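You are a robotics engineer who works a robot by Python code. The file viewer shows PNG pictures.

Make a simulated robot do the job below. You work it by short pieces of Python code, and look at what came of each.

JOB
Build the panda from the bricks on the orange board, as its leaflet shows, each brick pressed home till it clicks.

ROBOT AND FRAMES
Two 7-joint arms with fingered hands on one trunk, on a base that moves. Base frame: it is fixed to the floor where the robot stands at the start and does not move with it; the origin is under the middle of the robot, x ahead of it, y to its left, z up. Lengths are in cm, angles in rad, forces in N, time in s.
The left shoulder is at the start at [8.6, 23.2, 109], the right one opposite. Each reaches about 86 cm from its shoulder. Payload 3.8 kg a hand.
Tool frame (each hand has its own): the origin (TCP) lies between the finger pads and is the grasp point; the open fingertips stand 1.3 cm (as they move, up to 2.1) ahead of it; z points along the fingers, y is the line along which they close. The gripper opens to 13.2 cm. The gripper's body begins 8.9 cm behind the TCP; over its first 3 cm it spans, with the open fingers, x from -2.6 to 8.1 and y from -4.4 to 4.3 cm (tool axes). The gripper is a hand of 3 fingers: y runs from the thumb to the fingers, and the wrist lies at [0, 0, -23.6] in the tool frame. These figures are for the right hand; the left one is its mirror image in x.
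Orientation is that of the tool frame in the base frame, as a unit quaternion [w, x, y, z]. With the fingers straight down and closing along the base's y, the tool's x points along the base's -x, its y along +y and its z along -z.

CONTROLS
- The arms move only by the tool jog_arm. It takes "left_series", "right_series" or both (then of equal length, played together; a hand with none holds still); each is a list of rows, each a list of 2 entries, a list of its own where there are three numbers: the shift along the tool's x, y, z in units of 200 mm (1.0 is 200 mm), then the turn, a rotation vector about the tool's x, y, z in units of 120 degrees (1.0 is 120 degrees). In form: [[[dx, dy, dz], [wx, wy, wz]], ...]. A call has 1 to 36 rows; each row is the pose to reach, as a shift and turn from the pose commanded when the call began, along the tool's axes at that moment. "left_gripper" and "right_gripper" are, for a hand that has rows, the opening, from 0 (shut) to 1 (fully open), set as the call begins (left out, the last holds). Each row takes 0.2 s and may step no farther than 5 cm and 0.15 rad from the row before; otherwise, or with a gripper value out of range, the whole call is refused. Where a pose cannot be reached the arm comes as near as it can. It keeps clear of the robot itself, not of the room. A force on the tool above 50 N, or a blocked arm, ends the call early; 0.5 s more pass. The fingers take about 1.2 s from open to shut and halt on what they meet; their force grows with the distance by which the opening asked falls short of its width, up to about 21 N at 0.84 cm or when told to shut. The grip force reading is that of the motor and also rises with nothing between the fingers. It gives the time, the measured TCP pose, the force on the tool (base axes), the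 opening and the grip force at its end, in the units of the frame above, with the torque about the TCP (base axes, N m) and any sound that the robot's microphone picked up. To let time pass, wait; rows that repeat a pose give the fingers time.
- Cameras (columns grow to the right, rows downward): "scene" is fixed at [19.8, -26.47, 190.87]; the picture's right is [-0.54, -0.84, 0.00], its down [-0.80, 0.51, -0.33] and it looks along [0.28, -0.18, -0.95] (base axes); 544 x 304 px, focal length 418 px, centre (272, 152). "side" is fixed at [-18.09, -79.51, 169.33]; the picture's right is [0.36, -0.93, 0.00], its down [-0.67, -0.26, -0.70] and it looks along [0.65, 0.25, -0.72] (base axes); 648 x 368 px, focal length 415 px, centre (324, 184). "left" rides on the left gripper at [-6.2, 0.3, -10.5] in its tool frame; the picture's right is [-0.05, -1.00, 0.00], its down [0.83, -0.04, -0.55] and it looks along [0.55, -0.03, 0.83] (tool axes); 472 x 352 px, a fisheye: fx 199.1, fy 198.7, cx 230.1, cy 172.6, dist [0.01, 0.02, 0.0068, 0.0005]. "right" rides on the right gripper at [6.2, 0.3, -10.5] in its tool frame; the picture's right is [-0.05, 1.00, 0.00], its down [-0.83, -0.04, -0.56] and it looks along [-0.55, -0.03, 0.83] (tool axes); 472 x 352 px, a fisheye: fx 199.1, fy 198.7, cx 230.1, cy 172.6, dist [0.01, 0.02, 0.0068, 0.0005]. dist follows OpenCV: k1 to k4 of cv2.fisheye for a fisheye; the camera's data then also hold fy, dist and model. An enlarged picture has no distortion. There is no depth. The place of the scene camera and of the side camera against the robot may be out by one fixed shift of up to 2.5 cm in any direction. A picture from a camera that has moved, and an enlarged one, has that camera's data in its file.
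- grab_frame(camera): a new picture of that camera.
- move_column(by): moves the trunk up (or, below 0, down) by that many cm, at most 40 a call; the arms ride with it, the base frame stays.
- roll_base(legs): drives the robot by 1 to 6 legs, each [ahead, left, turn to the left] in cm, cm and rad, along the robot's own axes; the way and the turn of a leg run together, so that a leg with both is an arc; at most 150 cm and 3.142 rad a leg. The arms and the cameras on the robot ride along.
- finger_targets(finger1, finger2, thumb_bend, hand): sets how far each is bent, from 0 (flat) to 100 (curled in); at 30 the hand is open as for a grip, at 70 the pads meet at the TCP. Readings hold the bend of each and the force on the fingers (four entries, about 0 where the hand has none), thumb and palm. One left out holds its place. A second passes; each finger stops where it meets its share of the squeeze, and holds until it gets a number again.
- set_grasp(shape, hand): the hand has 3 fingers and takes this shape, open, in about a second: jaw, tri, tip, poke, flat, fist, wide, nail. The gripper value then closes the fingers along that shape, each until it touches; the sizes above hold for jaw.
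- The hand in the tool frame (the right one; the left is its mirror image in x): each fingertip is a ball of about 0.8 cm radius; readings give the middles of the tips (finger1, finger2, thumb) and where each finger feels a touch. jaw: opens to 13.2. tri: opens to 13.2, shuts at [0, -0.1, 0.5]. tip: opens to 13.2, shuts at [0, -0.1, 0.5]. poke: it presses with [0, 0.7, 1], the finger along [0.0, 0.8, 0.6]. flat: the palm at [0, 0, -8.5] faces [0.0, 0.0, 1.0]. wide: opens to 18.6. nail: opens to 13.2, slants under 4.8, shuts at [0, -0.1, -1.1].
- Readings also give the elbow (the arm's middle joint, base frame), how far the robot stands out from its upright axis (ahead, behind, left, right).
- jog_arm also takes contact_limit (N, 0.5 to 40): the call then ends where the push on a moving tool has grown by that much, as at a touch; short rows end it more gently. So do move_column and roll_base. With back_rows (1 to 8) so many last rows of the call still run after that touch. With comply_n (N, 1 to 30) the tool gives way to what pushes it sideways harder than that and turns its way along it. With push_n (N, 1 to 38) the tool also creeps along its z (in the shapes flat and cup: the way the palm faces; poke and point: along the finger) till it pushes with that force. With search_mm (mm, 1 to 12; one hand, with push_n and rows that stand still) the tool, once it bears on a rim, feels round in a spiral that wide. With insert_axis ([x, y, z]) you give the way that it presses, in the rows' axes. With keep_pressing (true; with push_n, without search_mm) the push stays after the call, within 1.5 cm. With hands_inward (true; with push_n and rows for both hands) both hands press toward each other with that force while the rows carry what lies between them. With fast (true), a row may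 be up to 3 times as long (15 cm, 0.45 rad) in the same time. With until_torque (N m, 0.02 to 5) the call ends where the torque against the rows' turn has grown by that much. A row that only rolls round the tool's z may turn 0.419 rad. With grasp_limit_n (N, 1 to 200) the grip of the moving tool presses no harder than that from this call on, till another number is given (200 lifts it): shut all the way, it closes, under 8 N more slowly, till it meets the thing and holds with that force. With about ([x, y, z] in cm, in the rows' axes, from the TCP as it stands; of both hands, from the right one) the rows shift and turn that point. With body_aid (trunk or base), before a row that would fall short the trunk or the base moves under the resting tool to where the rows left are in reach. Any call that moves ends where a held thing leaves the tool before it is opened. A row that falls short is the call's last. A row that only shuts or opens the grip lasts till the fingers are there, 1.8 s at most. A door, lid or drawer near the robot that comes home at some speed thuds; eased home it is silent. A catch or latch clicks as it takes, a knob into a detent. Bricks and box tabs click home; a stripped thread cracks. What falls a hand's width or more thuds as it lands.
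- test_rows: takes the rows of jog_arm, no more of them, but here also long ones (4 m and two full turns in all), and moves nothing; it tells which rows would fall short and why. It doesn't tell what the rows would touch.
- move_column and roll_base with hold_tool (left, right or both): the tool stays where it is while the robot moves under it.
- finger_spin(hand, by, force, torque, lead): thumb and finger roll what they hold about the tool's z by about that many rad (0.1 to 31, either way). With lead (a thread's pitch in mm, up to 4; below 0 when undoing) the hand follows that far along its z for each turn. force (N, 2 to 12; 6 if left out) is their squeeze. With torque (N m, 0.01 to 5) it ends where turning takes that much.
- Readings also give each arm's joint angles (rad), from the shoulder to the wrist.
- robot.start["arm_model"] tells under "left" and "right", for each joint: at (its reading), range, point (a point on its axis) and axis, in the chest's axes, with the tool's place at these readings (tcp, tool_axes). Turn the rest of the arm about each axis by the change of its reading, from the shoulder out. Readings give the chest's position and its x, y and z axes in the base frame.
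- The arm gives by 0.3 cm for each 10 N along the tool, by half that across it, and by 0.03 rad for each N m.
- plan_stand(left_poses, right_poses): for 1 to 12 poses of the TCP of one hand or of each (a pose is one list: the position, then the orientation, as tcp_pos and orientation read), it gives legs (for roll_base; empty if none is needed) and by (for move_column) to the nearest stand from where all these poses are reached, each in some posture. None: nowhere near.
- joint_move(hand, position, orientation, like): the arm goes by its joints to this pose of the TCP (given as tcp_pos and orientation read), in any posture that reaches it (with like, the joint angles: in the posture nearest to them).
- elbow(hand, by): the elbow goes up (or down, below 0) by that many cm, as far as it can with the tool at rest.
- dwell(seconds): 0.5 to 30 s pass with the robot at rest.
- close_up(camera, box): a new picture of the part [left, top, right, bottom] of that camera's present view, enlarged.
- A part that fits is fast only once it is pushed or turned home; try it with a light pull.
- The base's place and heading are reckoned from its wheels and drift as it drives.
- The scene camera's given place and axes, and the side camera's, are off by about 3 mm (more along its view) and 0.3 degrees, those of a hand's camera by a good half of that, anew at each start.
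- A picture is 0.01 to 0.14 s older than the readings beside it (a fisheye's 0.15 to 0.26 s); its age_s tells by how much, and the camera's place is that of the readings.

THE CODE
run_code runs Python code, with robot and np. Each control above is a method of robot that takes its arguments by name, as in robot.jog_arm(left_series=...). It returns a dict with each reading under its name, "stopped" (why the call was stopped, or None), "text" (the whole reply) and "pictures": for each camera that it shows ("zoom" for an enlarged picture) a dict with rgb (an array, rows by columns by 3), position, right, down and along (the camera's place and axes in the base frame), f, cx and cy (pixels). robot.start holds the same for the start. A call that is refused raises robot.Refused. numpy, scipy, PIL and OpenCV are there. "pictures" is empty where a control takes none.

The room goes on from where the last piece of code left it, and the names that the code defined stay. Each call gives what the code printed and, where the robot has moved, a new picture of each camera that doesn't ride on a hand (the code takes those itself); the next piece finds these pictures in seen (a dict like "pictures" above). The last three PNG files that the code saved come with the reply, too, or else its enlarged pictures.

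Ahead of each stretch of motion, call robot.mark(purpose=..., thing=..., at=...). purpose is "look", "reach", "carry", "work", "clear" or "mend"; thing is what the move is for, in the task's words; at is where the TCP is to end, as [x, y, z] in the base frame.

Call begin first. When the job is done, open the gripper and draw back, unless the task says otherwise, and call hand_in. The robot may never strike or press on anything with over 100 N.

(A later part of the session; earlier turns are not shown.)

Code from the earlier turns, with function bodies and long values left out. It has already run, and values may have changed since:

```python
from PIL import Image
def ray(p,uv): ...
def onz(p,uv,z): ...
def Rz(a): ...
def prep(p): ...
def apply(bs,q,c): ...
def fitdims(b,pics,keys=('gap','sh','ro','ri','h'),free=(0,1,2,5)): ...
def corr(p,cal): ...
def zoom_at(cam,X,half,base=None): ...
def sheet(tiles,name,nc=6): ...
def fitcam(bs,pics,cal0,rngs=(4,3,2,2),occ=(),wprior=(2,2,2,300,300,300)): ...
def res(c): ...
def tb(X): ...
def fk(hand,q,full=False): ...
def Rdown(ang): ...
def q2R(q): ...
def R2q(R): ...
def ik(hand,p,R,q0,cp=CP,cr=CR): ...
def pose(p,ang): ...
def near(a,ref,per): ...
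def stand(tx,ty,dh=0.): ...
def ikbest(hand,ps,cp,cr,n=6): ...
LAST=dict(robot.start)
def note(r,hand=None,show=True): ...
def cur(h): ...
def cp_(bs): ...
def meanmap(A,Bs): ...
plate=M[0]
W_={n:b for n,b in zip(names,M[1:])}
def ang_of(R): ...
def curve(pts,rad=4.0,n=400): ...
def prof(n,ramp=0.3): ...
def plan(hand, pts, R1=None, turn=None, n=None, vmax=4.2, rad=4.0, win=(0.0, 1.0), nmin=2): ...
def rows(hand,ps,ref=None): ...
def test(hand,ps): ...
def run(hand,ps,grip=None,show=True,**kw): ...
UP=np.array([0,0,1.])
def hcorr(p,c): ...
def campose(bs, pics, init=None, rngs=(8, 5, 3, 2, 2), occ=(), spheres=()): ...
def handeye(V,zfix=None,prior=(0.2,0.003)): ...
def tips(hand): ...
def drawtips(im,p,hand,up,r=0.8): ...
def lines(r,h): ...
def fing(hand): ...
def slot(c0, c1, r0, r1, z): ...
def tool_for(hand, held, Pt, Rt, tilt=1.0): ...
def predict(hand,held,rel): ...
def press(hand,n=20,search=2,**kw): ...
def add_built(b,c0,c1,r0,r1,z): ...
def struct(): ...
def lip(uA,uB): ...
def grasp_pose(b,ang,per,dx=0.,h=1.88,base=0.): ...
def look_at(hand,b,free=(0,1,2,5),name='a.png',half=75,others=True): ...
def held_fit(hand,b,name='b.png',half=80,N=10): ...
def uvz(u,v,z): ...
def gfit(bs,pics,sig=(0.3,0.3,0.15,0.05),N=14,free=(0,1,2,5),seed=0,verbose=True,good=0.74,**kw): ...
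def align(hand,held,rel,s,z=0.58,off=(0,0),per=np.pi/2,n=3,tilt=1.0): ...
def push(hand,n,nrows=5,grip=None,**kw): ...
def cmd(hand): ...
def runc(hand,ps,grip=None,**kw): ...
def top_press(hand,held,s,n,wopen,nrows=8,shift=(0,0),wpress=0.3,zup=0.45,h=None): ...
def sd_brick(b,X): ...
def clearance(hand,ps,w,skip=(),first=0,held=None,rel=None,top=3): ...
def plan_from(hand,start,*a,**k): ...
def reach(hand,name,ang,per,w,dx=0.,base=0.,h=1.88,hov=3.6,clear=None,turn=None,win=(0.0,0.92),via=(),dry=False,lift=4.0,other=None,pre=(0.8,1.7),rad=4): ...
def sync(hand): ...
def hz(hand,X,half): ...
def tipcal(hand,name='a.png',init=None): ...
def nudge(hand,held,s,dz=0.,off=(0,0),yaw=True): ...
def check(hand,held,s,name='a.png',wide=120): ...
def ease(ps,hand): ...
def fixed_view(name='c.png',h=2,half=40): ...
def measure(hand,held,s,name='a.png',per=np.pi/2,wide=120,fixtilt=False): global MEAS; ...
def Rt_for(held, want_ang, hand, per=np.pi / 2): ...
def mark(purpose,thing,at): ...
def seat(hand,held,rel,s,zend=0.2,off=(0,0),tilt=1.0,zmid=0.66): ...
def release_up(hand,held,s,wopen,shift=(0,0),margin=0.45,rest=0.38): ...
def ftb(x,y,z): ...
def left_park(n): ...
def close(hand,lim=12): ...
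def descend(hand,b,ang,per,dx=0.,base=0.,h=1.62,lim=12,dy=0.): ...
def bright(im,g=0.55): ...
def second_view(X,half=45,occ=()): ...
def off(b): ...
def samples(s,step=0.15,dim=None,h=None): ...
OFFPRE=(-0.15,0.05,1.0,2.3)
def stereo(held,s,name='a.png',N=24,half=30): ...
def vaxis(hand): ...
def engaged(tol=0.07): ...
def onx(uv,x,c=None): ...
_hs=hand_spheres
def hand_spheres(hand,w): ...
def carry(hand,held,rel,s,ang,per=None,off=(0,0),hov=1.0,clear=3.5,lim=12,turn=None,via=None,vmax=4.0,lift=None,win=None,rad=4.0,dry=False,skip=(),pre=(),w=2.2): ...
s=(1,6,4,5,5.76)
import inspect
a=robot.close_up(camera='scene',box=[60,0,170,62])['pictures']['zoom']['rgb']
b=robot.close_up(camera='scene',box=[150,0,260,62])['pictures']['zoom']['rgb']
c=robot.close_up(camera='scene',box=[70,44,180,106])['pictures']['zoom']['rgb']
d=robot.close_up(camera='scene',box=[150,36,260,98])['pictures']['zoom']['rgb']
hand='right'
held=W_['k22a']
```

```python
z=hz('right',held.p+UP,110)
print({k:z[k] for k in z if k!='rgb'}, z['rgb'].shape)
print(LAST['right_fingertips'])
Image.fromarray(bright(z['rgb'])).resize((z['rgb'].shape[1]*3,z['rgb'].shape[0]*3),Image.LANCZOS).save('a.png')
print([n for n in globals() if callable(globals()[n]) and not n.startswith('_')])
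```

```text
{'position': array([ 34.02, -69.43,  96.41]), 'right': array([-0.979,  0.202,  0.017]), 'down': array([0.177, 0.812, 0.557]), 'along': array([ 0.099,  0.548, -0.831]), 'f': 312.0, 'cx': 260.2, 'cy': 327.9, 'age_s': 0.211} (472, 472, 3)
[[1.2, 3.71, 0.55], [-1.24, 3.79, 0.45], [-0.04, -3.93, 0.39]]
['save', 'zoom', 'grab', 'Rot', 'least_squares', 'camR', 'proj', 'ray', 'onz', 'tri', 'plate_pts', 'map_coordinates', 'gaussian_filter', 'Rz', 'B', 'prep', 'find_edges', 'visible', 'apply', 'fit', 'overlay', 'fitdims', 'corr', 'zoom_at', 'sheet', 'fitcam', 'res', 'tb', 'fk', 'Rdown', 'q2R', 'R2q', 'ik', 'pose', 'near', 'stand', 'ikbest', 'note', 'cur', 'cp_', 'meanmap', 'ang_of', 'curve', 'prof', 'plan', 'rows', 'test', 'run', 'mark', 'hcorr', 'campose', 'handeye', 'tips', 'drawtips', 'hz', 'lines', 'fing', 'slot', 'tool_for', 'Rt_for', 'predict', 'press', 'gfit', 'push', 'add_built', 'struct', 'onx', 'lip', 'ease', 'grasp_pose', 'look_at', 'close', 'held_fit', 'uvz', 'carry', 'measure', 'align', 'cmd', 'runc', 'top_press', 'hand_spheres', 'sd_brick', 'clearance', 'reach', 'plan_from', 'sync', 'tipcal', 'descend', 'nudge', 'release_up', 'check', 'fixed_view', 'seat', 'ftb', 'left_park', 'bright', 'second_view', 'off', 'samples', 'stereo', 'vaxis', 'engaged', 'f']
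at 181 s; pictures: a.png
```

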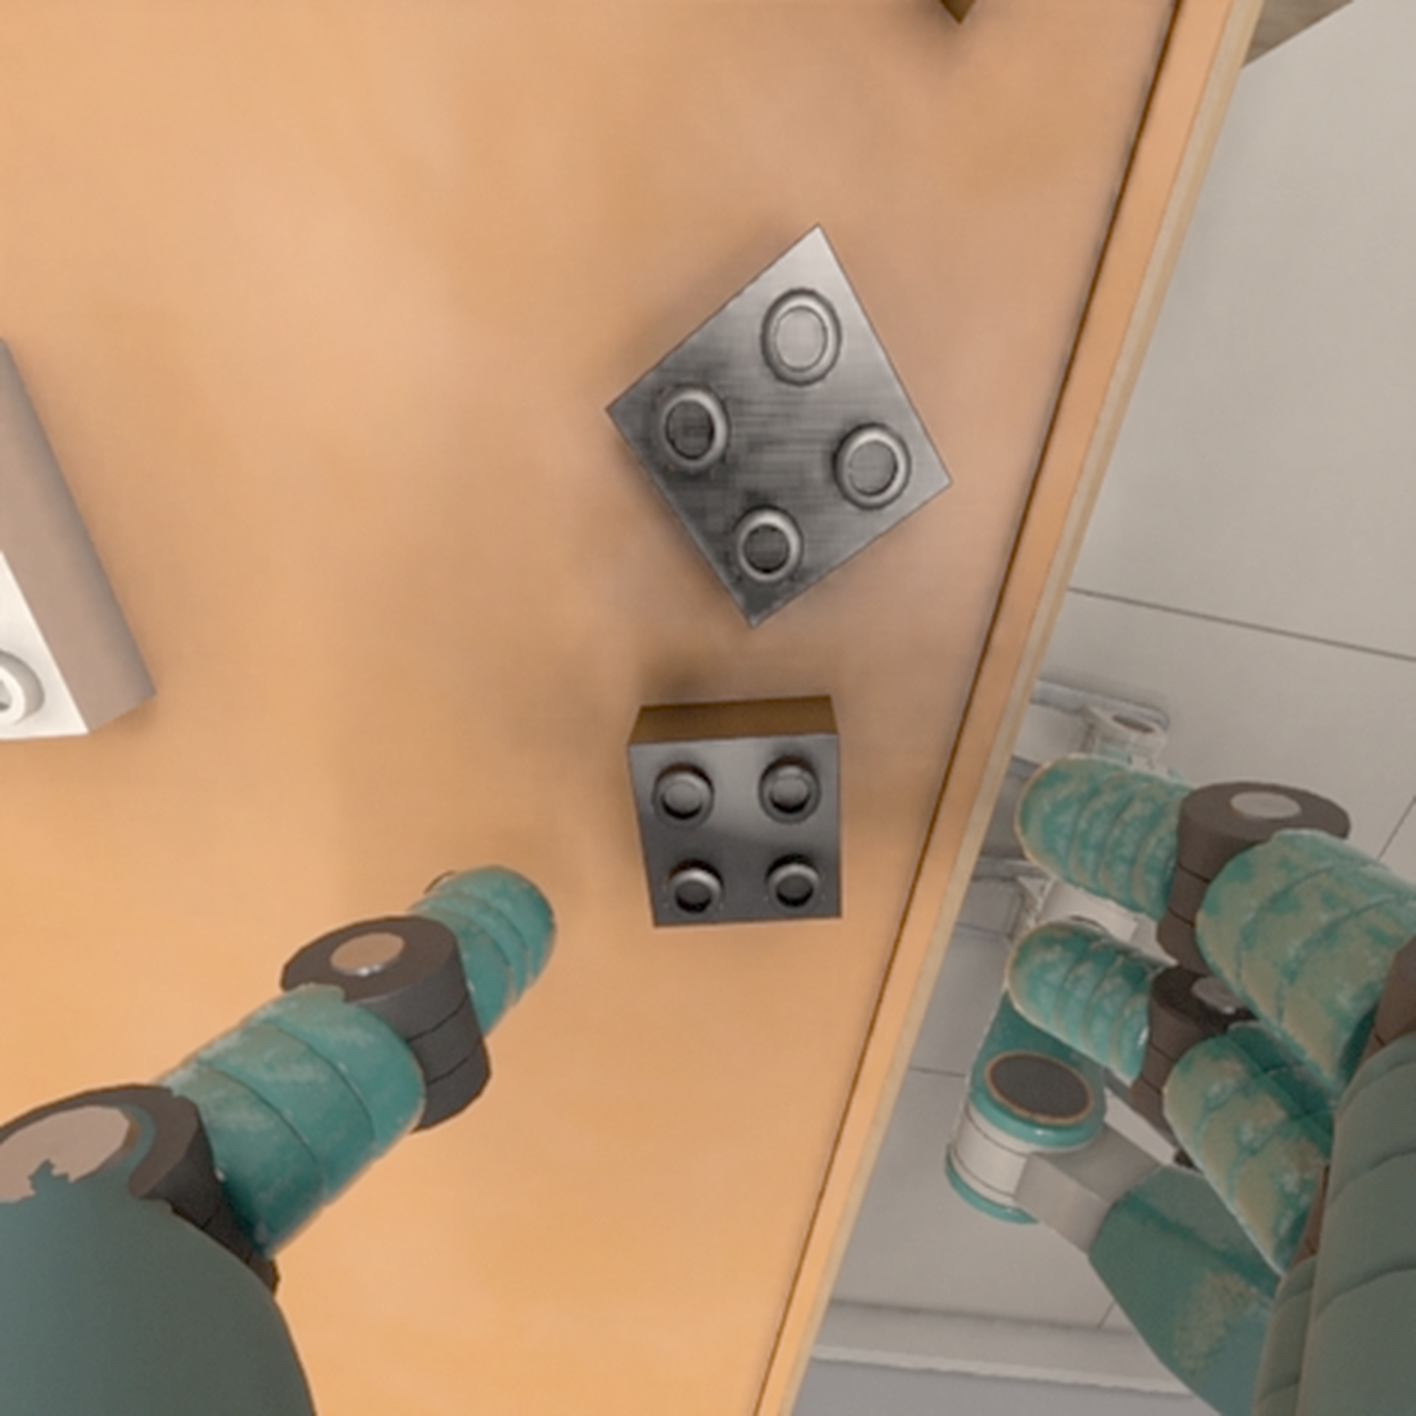

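```python
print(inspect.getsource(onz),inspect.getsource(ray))
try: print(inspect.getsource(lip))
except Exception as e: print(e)
g=np.asarray(Image.fromarray(z['rgb']).convert('L')).astype(float)
for row in (20,100,180):
    print(row,[ (c,int(g[row,c])) for c in range(int(388-(row-10)*0.29)-8,int(388-(row-10)*0.29)+32,1)])
```

```text
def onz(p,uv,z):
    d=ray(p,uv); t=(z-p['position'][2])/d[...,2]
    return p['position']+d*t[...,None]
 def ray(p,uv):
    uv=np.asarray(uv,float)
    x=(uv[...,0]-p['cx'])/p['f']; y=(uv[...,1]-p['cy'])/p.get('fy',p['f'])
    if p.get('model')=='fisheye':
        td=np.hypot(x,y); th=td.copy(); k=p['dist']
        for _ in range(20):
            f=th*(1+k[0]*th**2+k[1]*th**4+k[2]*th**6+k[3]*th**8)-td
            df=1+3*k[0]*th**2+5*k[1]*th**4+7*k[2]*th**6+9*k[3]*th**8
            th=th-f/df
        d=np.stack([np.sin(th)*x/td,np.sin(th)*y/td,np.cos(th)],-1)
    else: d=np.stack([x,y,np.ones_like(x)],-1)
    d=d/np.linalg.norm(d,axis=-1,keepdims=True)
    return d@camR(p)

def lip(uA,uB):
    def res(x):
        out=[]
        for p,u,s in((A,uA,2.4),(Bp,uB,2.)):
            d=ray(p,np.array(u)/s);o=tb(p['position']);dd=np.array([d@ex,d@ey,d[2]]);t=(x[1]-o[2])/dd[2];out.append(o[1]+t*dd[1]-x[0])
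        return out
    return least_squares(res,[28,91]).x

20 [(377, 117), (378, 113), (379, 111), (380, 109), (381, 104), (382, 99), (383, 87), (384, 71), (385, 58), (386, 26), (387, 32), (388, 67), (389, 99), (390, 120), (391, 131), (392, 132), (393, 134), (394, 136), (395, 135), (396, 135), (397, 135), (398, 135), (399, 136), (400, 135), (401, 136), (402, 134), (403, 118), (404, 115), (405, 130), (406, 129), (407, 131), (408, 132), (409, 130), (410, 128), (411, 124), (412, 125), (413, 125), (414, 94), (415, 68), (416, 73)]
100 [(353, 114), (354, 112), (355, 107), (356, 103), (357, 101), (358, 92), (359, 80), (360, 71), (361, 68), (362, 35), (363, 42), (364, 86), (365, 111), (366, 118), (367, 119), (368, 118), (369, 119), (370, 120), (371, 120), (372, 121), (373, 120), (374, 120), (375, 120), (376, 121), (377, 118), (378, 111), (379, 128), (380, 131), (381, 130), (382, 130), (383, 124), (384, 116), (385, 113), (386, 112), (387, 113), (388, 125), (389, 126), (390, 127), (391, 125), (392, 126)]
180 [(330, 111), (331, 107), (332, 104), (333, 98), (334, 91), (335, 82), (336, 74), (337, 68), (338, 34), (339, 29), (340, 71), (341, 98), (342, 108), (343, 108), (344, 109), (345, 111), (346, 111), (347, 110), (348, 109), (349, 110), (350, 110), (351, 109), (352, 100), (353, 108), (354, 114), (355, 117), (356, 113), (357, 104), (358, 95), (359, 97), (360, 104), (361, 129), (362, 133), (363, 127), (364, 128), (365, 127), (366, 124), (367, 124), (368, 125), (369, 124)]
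at 181 s; pictures: none, as the robot has not moved
```

```python
print([tb(onz(z,np.array(uv),81.0)).round(2).tolist() for uv in ((385.3,20),(361.4,100),(337.4,180))])
def descend(hand,b,ang,per,dx=0.,base=0.,h=1.72,lim=12,dy=0.,w=None):
    g,Rg=grasp_pose(b,ang,per,dx,h,base);g=g+Rg[:,1]*dy
    r=run(hand,plan(hand,[g+UP*2.0,g],Rg,n=4,rad=2),show=False,grip=None if w is None else w/13.2)
    print('down: p',r[hand+'_tcp_pos'],'want',g,'F',r[hand+'_contact_force'],'w',r[hand+'_width'],r.get('stopped'),r.get('heard'))
    if r.get('stopped') or np.linalg.norm(r[hand+'_contact_force'])>3.5: return None
    r=close(hand,lim);rel=held_fit(hand,b)
    return rel if r[hand+'_grip_force']>0.6*lim else None
held.p[2]=80.97
rel=descend(hand,held,np.radians(171),np.pi/2,h=1.8,w=4.6)
print(rel is not None)
```

```text
[[75.95, 0.38, 81.0], [73.59, 0.38, 81.0], [70.6, 0.38, 81.0]]
down: p [35.87, -63.3, 82.83] want [ 35.635 -63.343  82.77 ] F [-0.4, 0.2, -0.2] w 4.66 None None
closed: p [35.87, -63.32, 82.86] F [-0.1, 0.6, 0.1] w 2.9 g 12.0 ff [4.7, 3.5, 0.0, 0.0, 8.3, 0.0] t 183.2 None None
k22a [ 35.736 -63.288  80.979] yaw -98.29 tilt [-0.078 -0.549] {'n': 209, 'nv': 231, 'inl': 0.75, 'med': 0.26}
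   in tool [0.094 0.006 1.86 ] tips in brick [[1.08, -2.19, 1.33], [-1.32, -2.19, 1.38], [-0.09, 2.18, 1.49]]
True
at 183 s; pictures: scene, side, b.png
```

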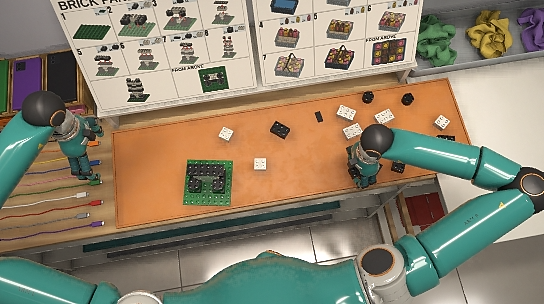

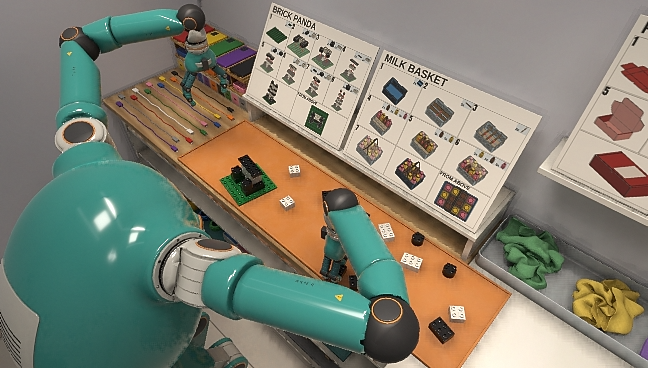

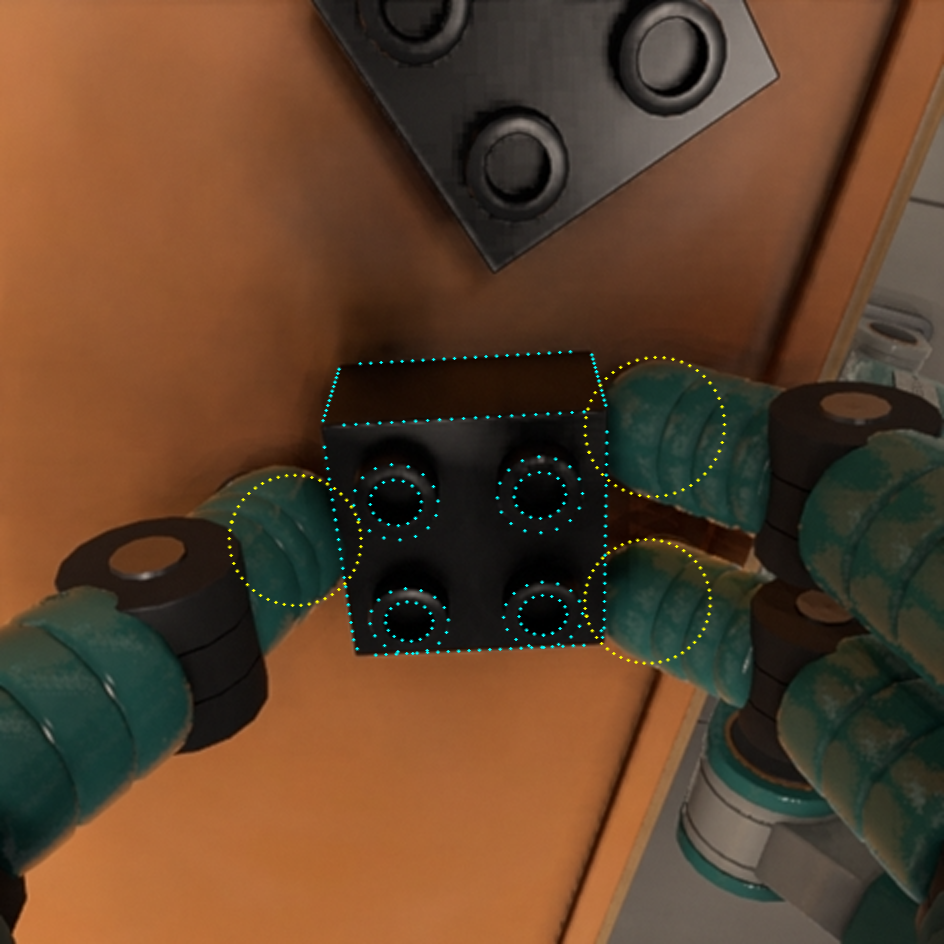

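```python
s=(3,4,4,5,6.40)
r=carry(hand,held,rel,s,plate.yaw+np.pi,hov=1.1,clear=3.8,lift=6.5,w=2.9)
if r is not None: rel=measure(hand,held,s)
```

```text
18 rows to heading 145.8 [('built:p26', (0.67, 17, 36)), ('built:w24b', (1.31, 17, 36)), ('k22b', (1.53, 1, 57)), ('built:w24a', (3.23, 17, 36)), ('built:r4', (3.3, 17, 35))]
carried: p [56.53, -28.86, 90.71] want [ 56.522 -28.493  90.99 ] F [-0.2, 0.1, 0.5] w 2.79 g 11.8 ff [5.2, 5.0, 0.1, 0.1, 10.2, 0.0] q [2.117, 0.421, -1.215, 1.567, -1.484, 1.681, 1.822] t 187.1 None None
k22a [ 56.418 -28.602  88.983] yaw -123.74 tilt [-0.203 -0.09 ] {'n': 193, 'nv': 233, 'inl': 0.73, 'med': 0.23}
plate [ 54.99  -27.728  80.977] yaw -34.13 tilt [ 0.08 -0.11] {'n': 2913, 'nv': 3041, 'inl': 0.79, 'med': 0.26}
   offset u -0.084 v 0.055 z 1.010  dyaw 0.39  tilt u 0.14 v -0.25
   in tool [0.105 0.075 1.768] tips z [1.25 1.28 1.4 ]
at 187 s; pictures: scene, side, a.png
```

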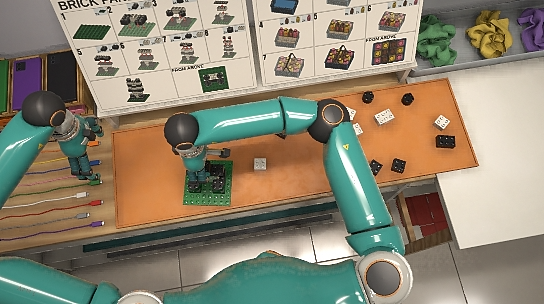

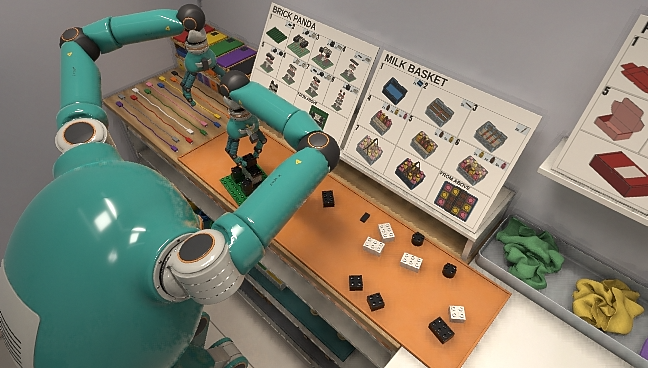

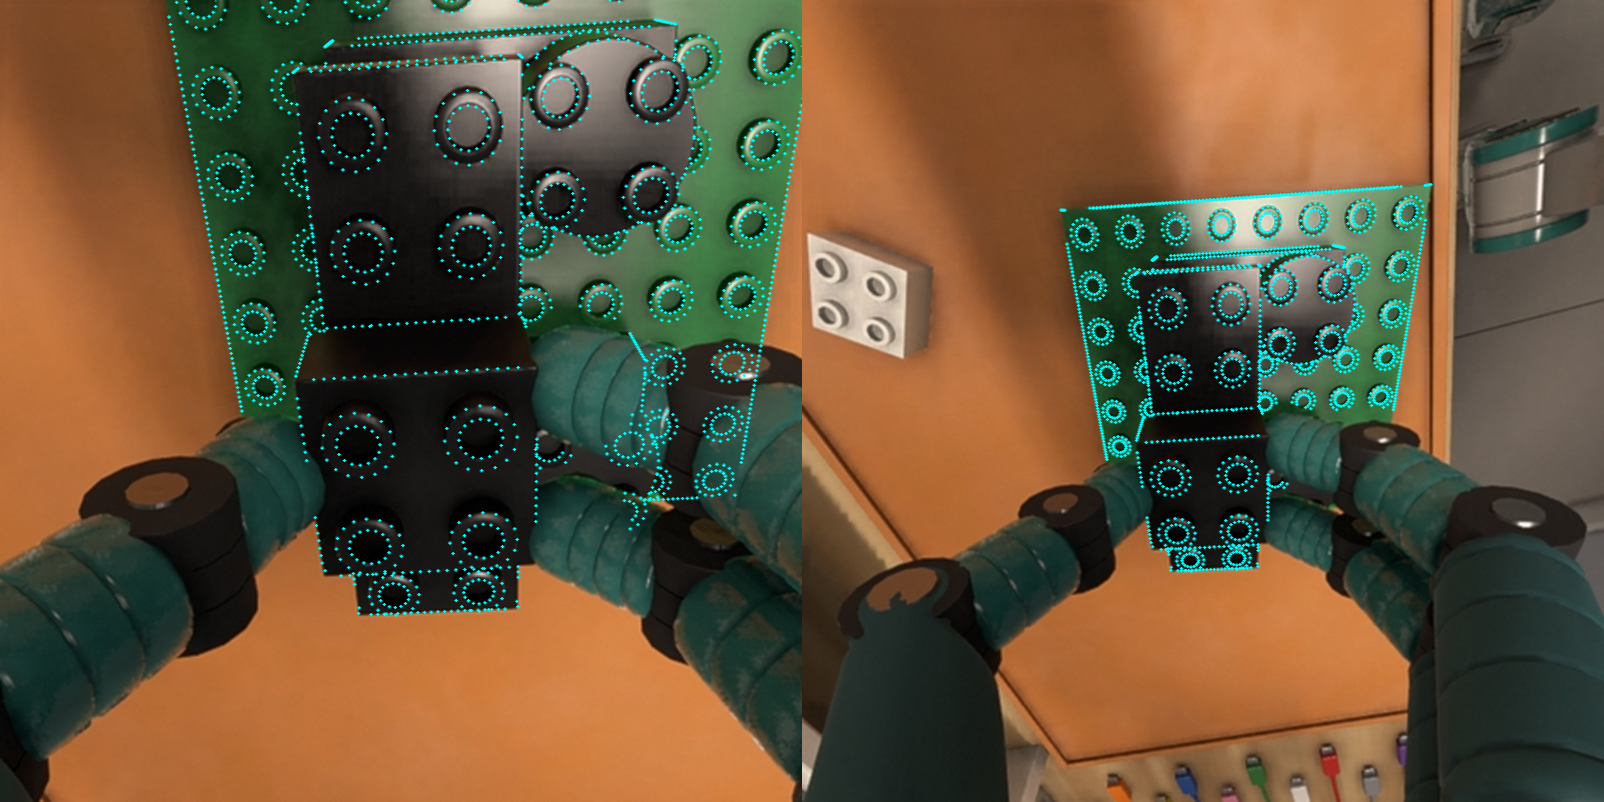

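```python
h2=held.copy();rel2=stereo(h2,s,half=32,name='b.png')
if np.linalg.norm(h2.p-held.p)<0.12:
    held.p=h2.p.copy();held.R=h2.R.copy();rel=rel2
    seat(hand,held,rel,s)
    rel=measure(hand,held,s);print(engaged())
```

```text
plate [ 55.096 -27.754  81.152] yaw -34.03 tilt [-0.     0.238] {'n': 3390, 'nv': 3635, 'inl': 0.79, 'med': 0.31}
0.74 u -0.068 v 0.063 z 1.023 yaw 0.20 tilt -0.12 -0.48
0.73 u -0.068 v 0.064 z 1.023 yaw 0.20 tilt -0.12 -0.50
0.73 u -0.068 v 0.064 z 1.023 yaw 0.20 tilt -0.11 -0.50
   in tool [0.12  0.067 1.755] tips [[1.05, -2.13, 1.24], [-1.35, -2.12, 1.28], [-0.12, 2.25, 1.37]]
seated: F [0.1, -0.3, 2.5] w 2.75 ff [5.5, 5.4, 0.0, 0.0, 10.6, 0.1] t 188.6 None heard None
k22a [ 56.205 -28.61   88.353] yaw -123.73 tilt [ 0.58  -0.086] {'n': 195, 'nv': 234, 'inl': 0.73, 'med': 0.25}
plate [ 54.895 -27.745  81.003] yaw -33.94 tilt [-0.063  0.033] {'n': 2757, 'nv': 2887, 'inl': 0.78, 'med': 0.28}
   offset u -0.014 v -0.021 z 0.348  dyaw 0.21  tilt u -0.26 v 0.60
   in tool [0.12  0.086 1.758] tips z [1.23 1.27 1.4 ]
True
at 189 s; pictures: scene, side, b.png, a.png
```

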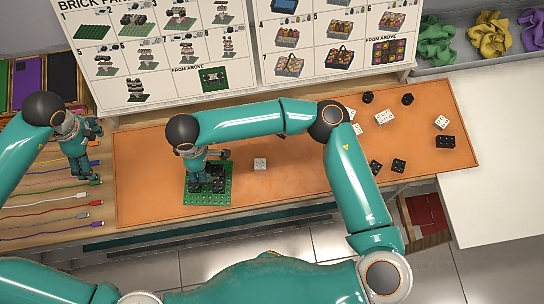

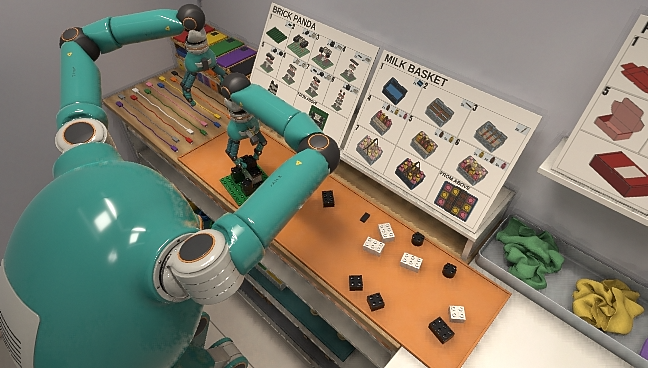

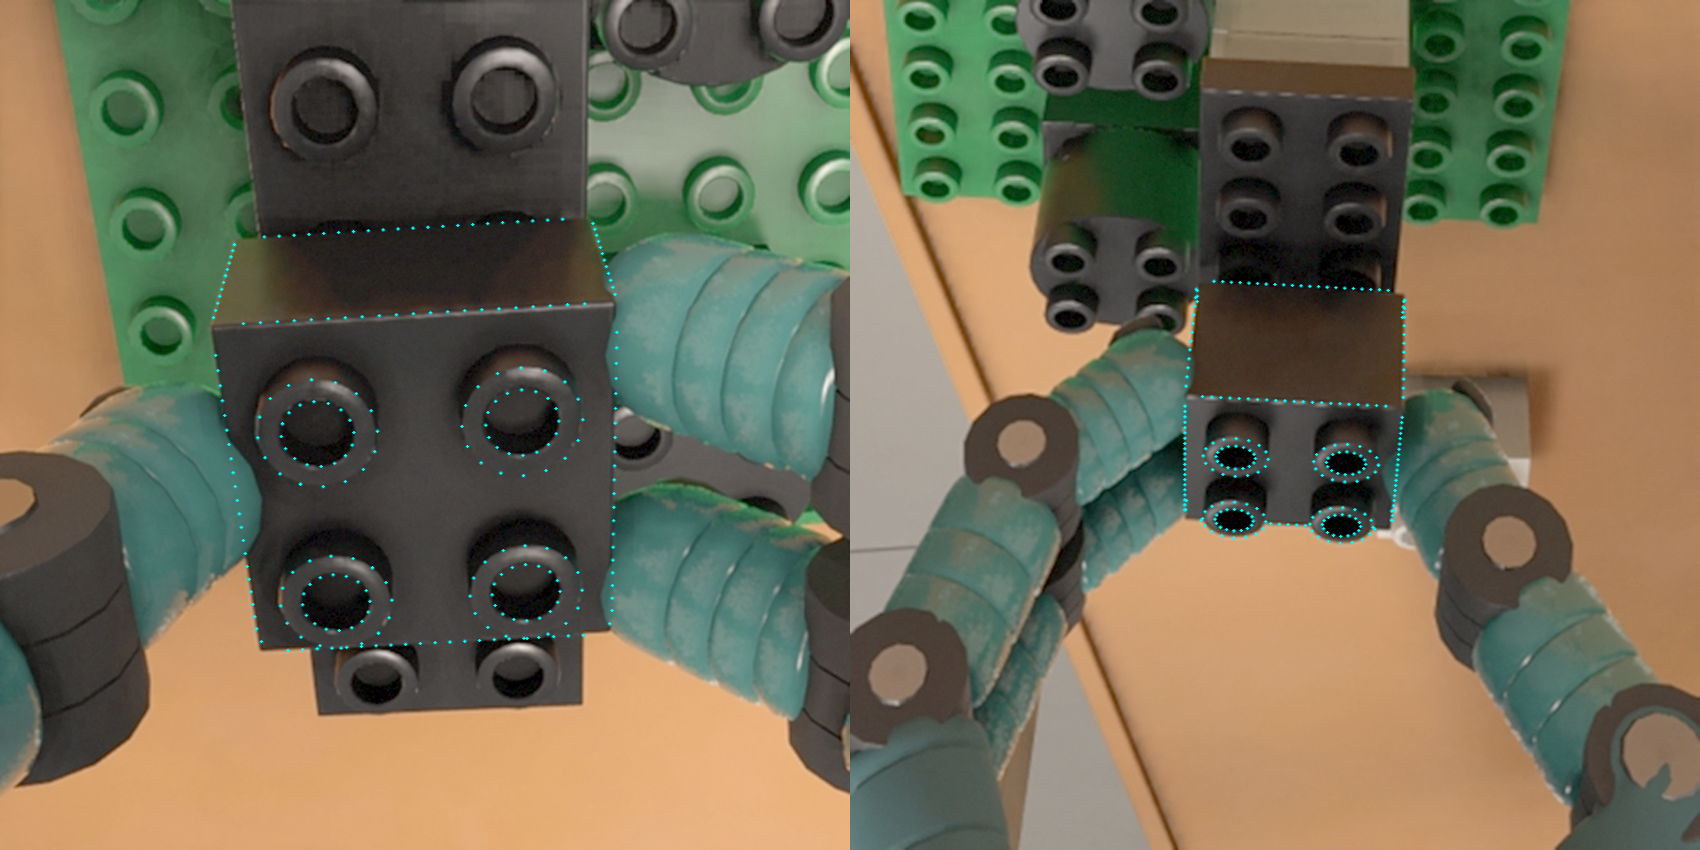

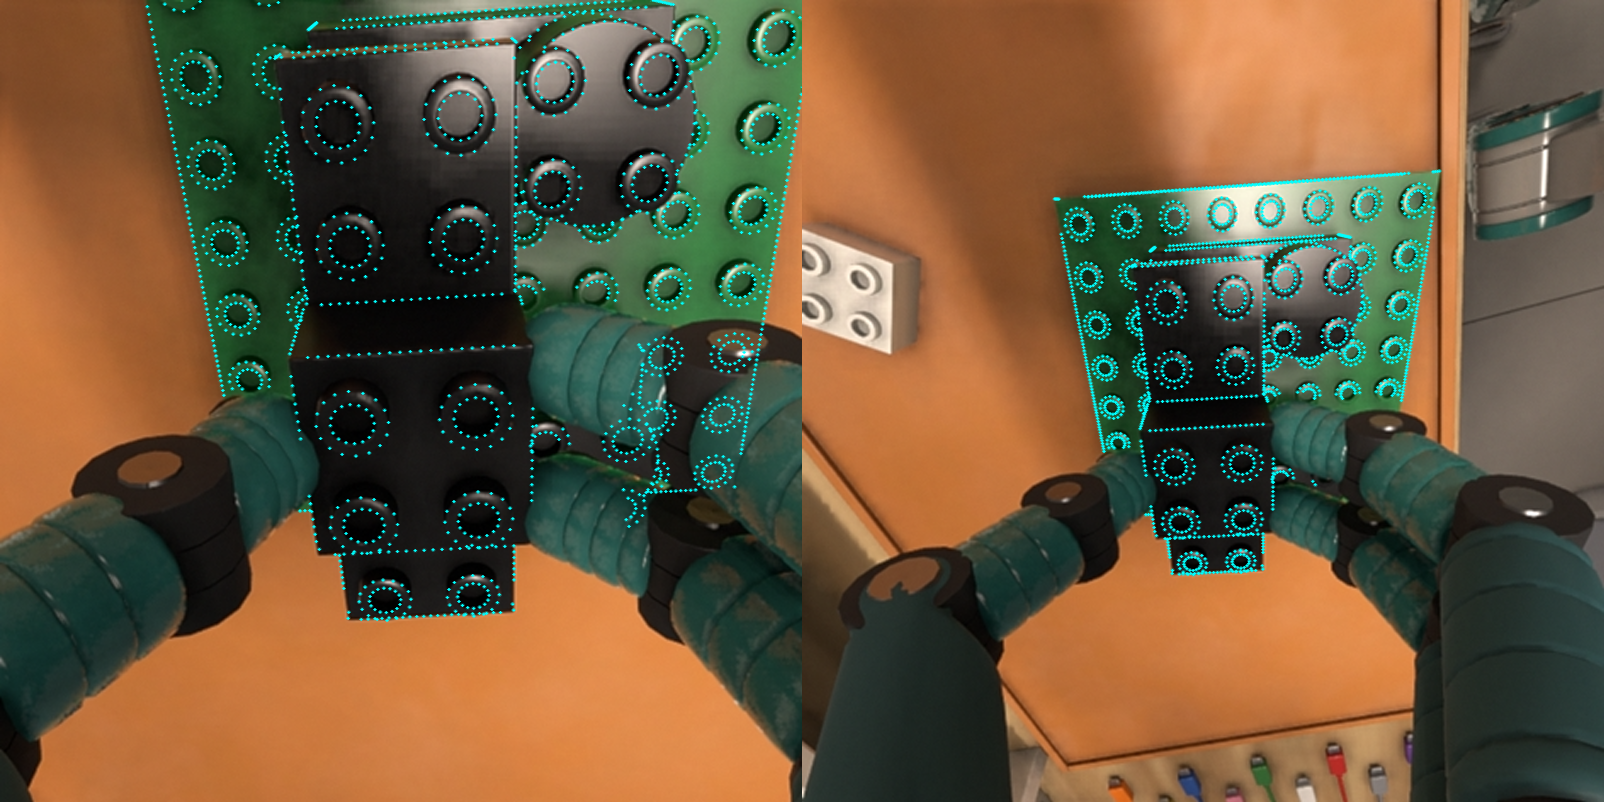

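```python
r=push(hand,20,7,grip=0,grasp_limit_n=21,insert_axis=vaxis(hand))
held.p=slot(*s)+UP*0.05
rel=measure(hand,held,s)
```

```text
pushed: moved [ 0.168 -0.052 -0.689] F [-2.6, -1.8, 19.5] mean [-1.85, -1.53, 14.16] T [0.01, 0.03, 0.0] w 3.01 g 21.4 ff [12.3, 11.9, 0.0, 0.0, 23.1, 0.0] t 190.2 | stopped: None | heard: click
k22a [ 56.234 -28.627  87.936] yaw -123.70 tilt [ 0.305 -0.4  ] {'n': 203, 'nv': 236, 'inl': 0.78, 'med': 0.24}
plate [ 54.897 -27.765  80.949] yaw -33.83 tilt [ 0.027 -0.046] {'n': 2647, 'nv': 2778, 'inl': 0.79, 'med': 0.28}
   offset u -0.032 v -0.015 z -0.012  dyaw 0.13  tilt u 0.14 v 0.43
   in tool [0.131 0.071 1.545] tips z [1.1  1.14 1.24]
at 190 s; pictures: scene, side, a.png
```

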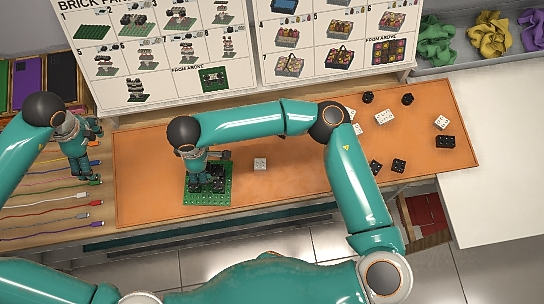

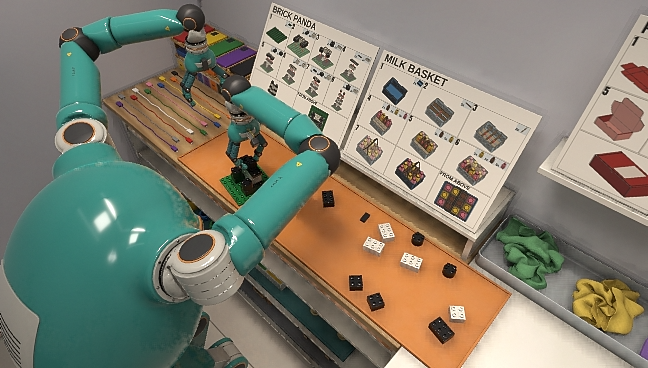

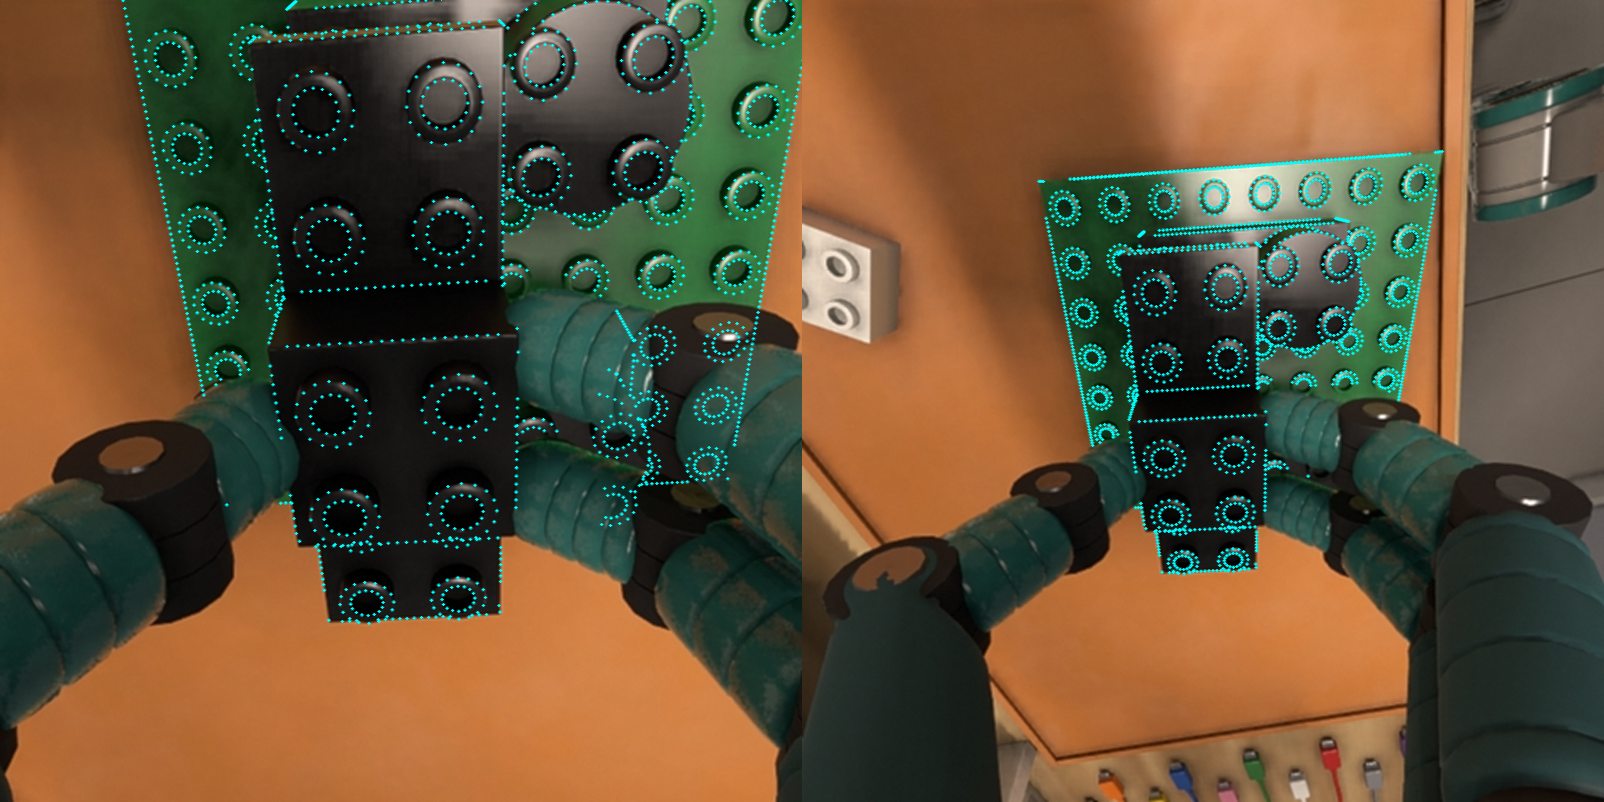

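```python
def done():
    add_built(held,*s); del W_[held.name]; plate.R=Rz(plate.yaw); plate.p[2]=81.03
done()
THING='black 2x3 brick'
reach(hand,'k23a',np.radians(207),np.pi,7.4,h=1.72,lift=4.5,clear=8,pre=OFFPRE,dry=True)
reach(hand,'k23b',np.radians(233),np.pi,7.4,h=1.72,lift=4.5,clear=8,pre=OFFPRE,dry=True)
```

```text
16 rows, heading -153.2; every row is in reach
 way [('built:k22a', (1.96, 2, 9)), ('built:p26', (2.58, 2, 9)), ('k23a', (2.64, 15, 9))]  at grasp [('shelf', (2.18, 0, 33)), ('leaflet', (2.32, 0, 33)), ('t12', (6.35, 0, 21))]
29 rows, heading -126.8; every row is in reach
 way [('built:k22a', (1.96, 2, 9)), ('built:p26', (2.58, 2, 9)), ('k23b', (2.64, 27, 18))]  at grasp [('w22d', (4.19, 0, 0)), ('k22c', (8.09, 0, 4)), ('leaflet', (9.0, 0, 0))]
at 190 s; pictures: scene, side
```

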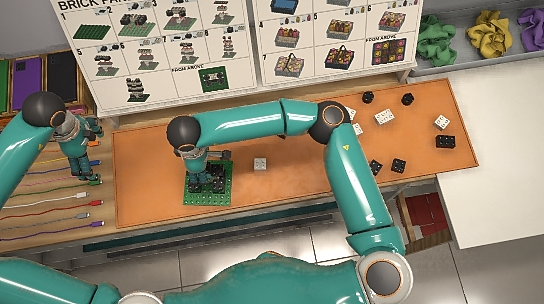

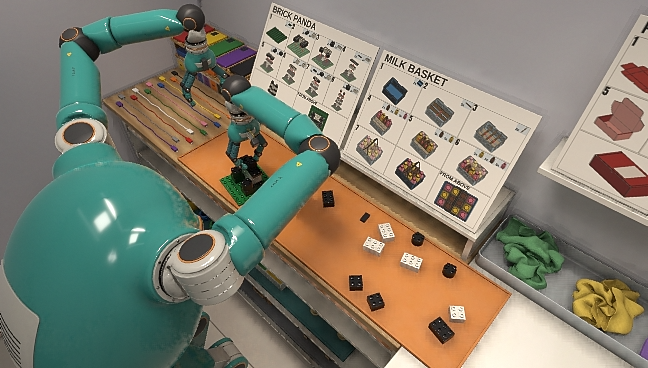

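```python
print(_hs('right',7.4)[27:].round(1).tolist())
held=W_['k23a']
reach(hand,'k23a',np.radians(207),np.pi,7.4,h=1.72,lift=4.5,clear=8,pre=OFFPRE)
o=look_at(hand,held)
```

```text
[[0.0, -1.8, -11.2, 2.7], [0.0, 0.0, -11.2, 2.7], [0.0, 1.8, -11.2, 2.7], [0.0, 0.0, -15.0, 4.5], [0.0, 0.0, -19.0, 4.6], [0.0, 0.0, -23.6, 5.8], [6.6, 0.3, -10.6, 1.9], [4.5, 0.3, -12.5, 1.6]]
16 rows, heading -153.2; every row is in reach
 way [('built:k22a', (1.96, 2, 9)), ('built:p26', (2.58, 2, 9)), ('k23a', (2.64, 15, 9))]  at grasp [('shelf', (2.18, 0, 33)), ('leaflet', (2.32, 0, 33)), ('t12', (6.35, 0, 21))]
reached: p [57.4, -52.67, 86.17] want [ 57.314 -52.482  86.32 ] w 7.35 q [1.831, 0.949, -1.145, 1.705, -1.574, 1.651, 0.304] t 193.5 None None
k23a [ 57.48  -52.4    80.756] yaw -153.30 tilt [0. 0.] {'n': 351, 'nv': 356, 'inl': 0.77, 'med': 0.32}
   moved from map [ 0.121  0.06  -0.244] -0.06
at 194 s; pictures: scene, side, a.png
```

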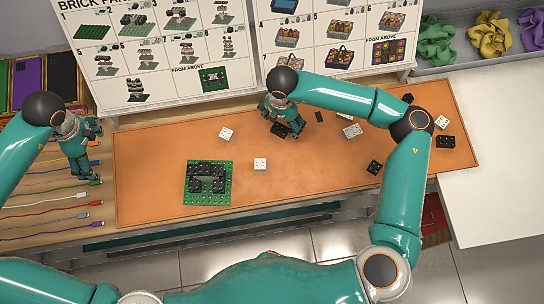

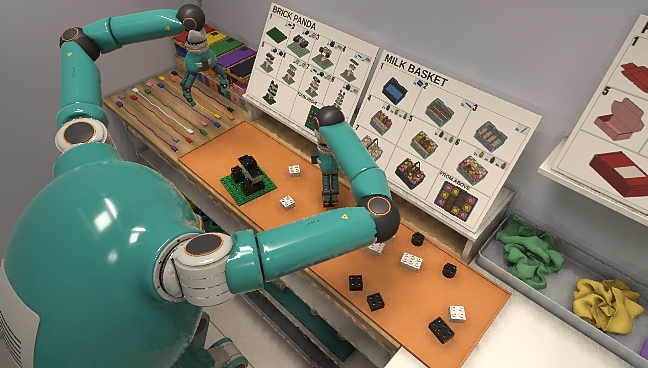

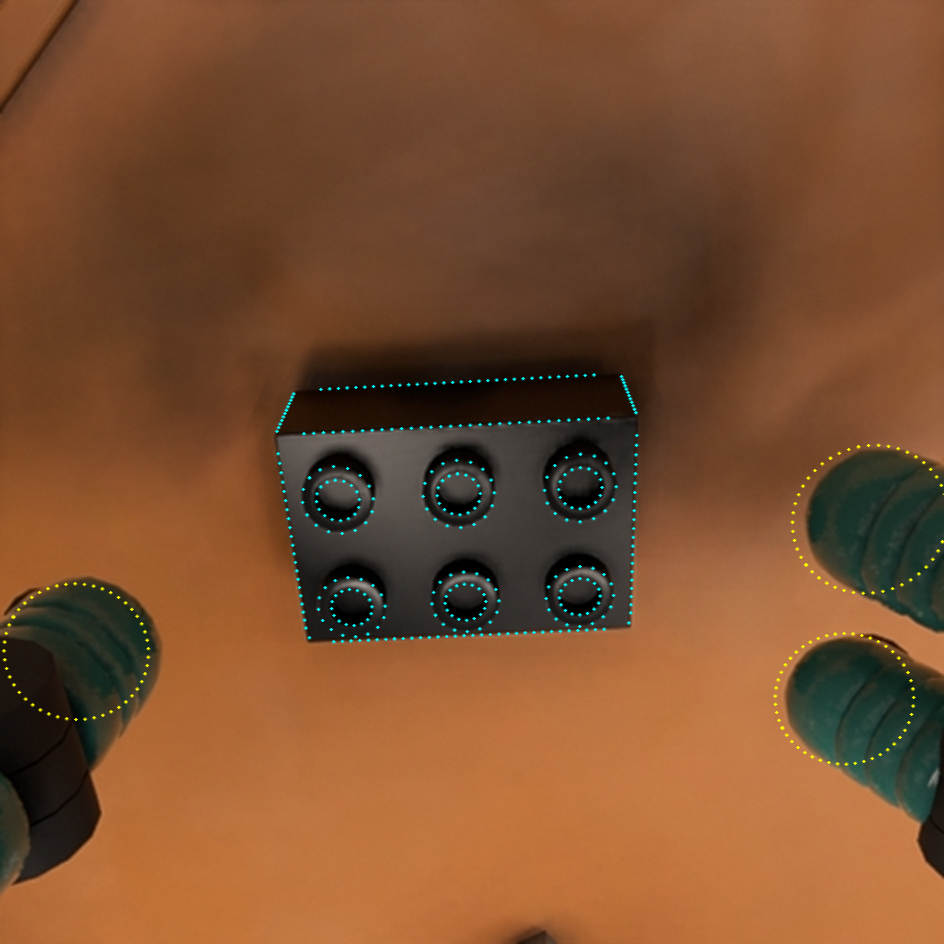

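```python
zc_=cur(hand)[0]
dz=80.86-held.p[2]; cam=hz(hand,held.p+UP,75)['position']; d=held.p+UP*2-cam; held.p=held.p+d*dz/d[2]
rel=descend(hand,held,np.radians(207),np.pi,h=1.74,w=6.4)
print(rel is not None)
```

```text
down: p [57.44, -52.65, 82.83] want [ 57.453 -52.466  82.6  ] F [-0.7, 0.1, 0.5] w 6.32 None None
closed: p [57.44, -52.64, 82.84] F [-0.5, 0.1, 0.0] w 4.37 g 11.9 ff [3.8, 3.5, 0.1, 0.1, 7.2, 0.0] t 196.1 None None
k23a [ 57.33  -52.56   80.843] yaw -153.23 tilt [0.02 0.15] {'n': 306, 'nv': 330, 'inl': 0.78, 'med': 0.24}
   in tool [0.056 0.029 1.847] tips in brick [[2.96, 1.18, 1.41], [2.95, -1.2, 1.33], [-3.17, -0.03, 1.51]]
True
at 196 s; pictures: scene, side, b.png
```

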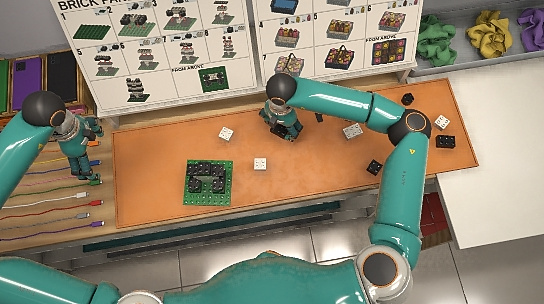

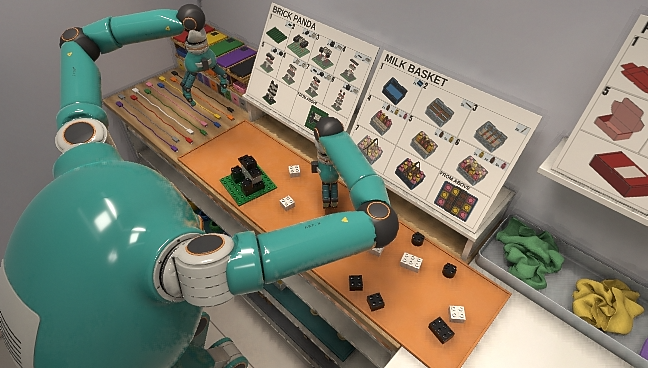

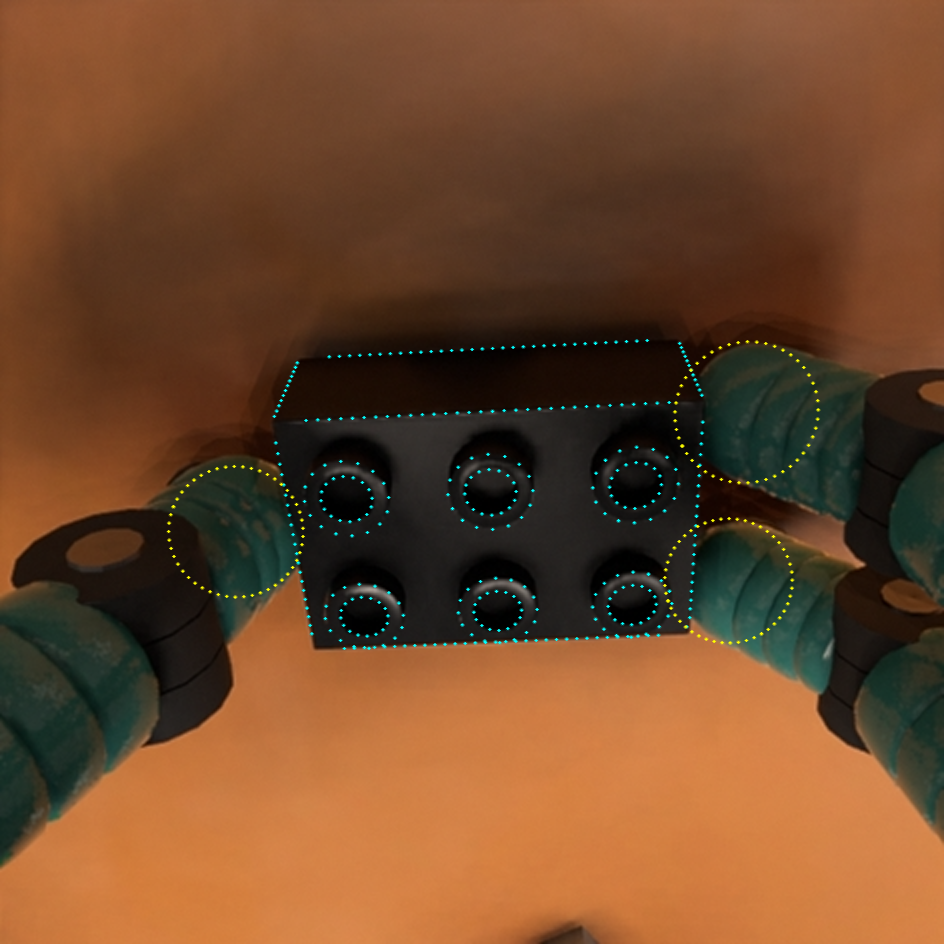

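```python
s=(1,2,3,5,6.40)
r=carry(hand,held,rel,s,plate.yaw+np.pi,off=(-0.8,0),hov=1.15,clear=5.2,lift=9.5,w=4.4,rad=3.0,dry=True)
```

```text
15 rows to heading 146.1 [('built:p26', (0.72, 13, 42)), ('built:k22a', (0.8, 11, 39)), ('built:w24b', (1.36, 13, 44)), ('leaflet', (2.98, 1, 33)), ('shelf', (3.19, 2, 6))]
at 196 s; pictures: scene, side
```

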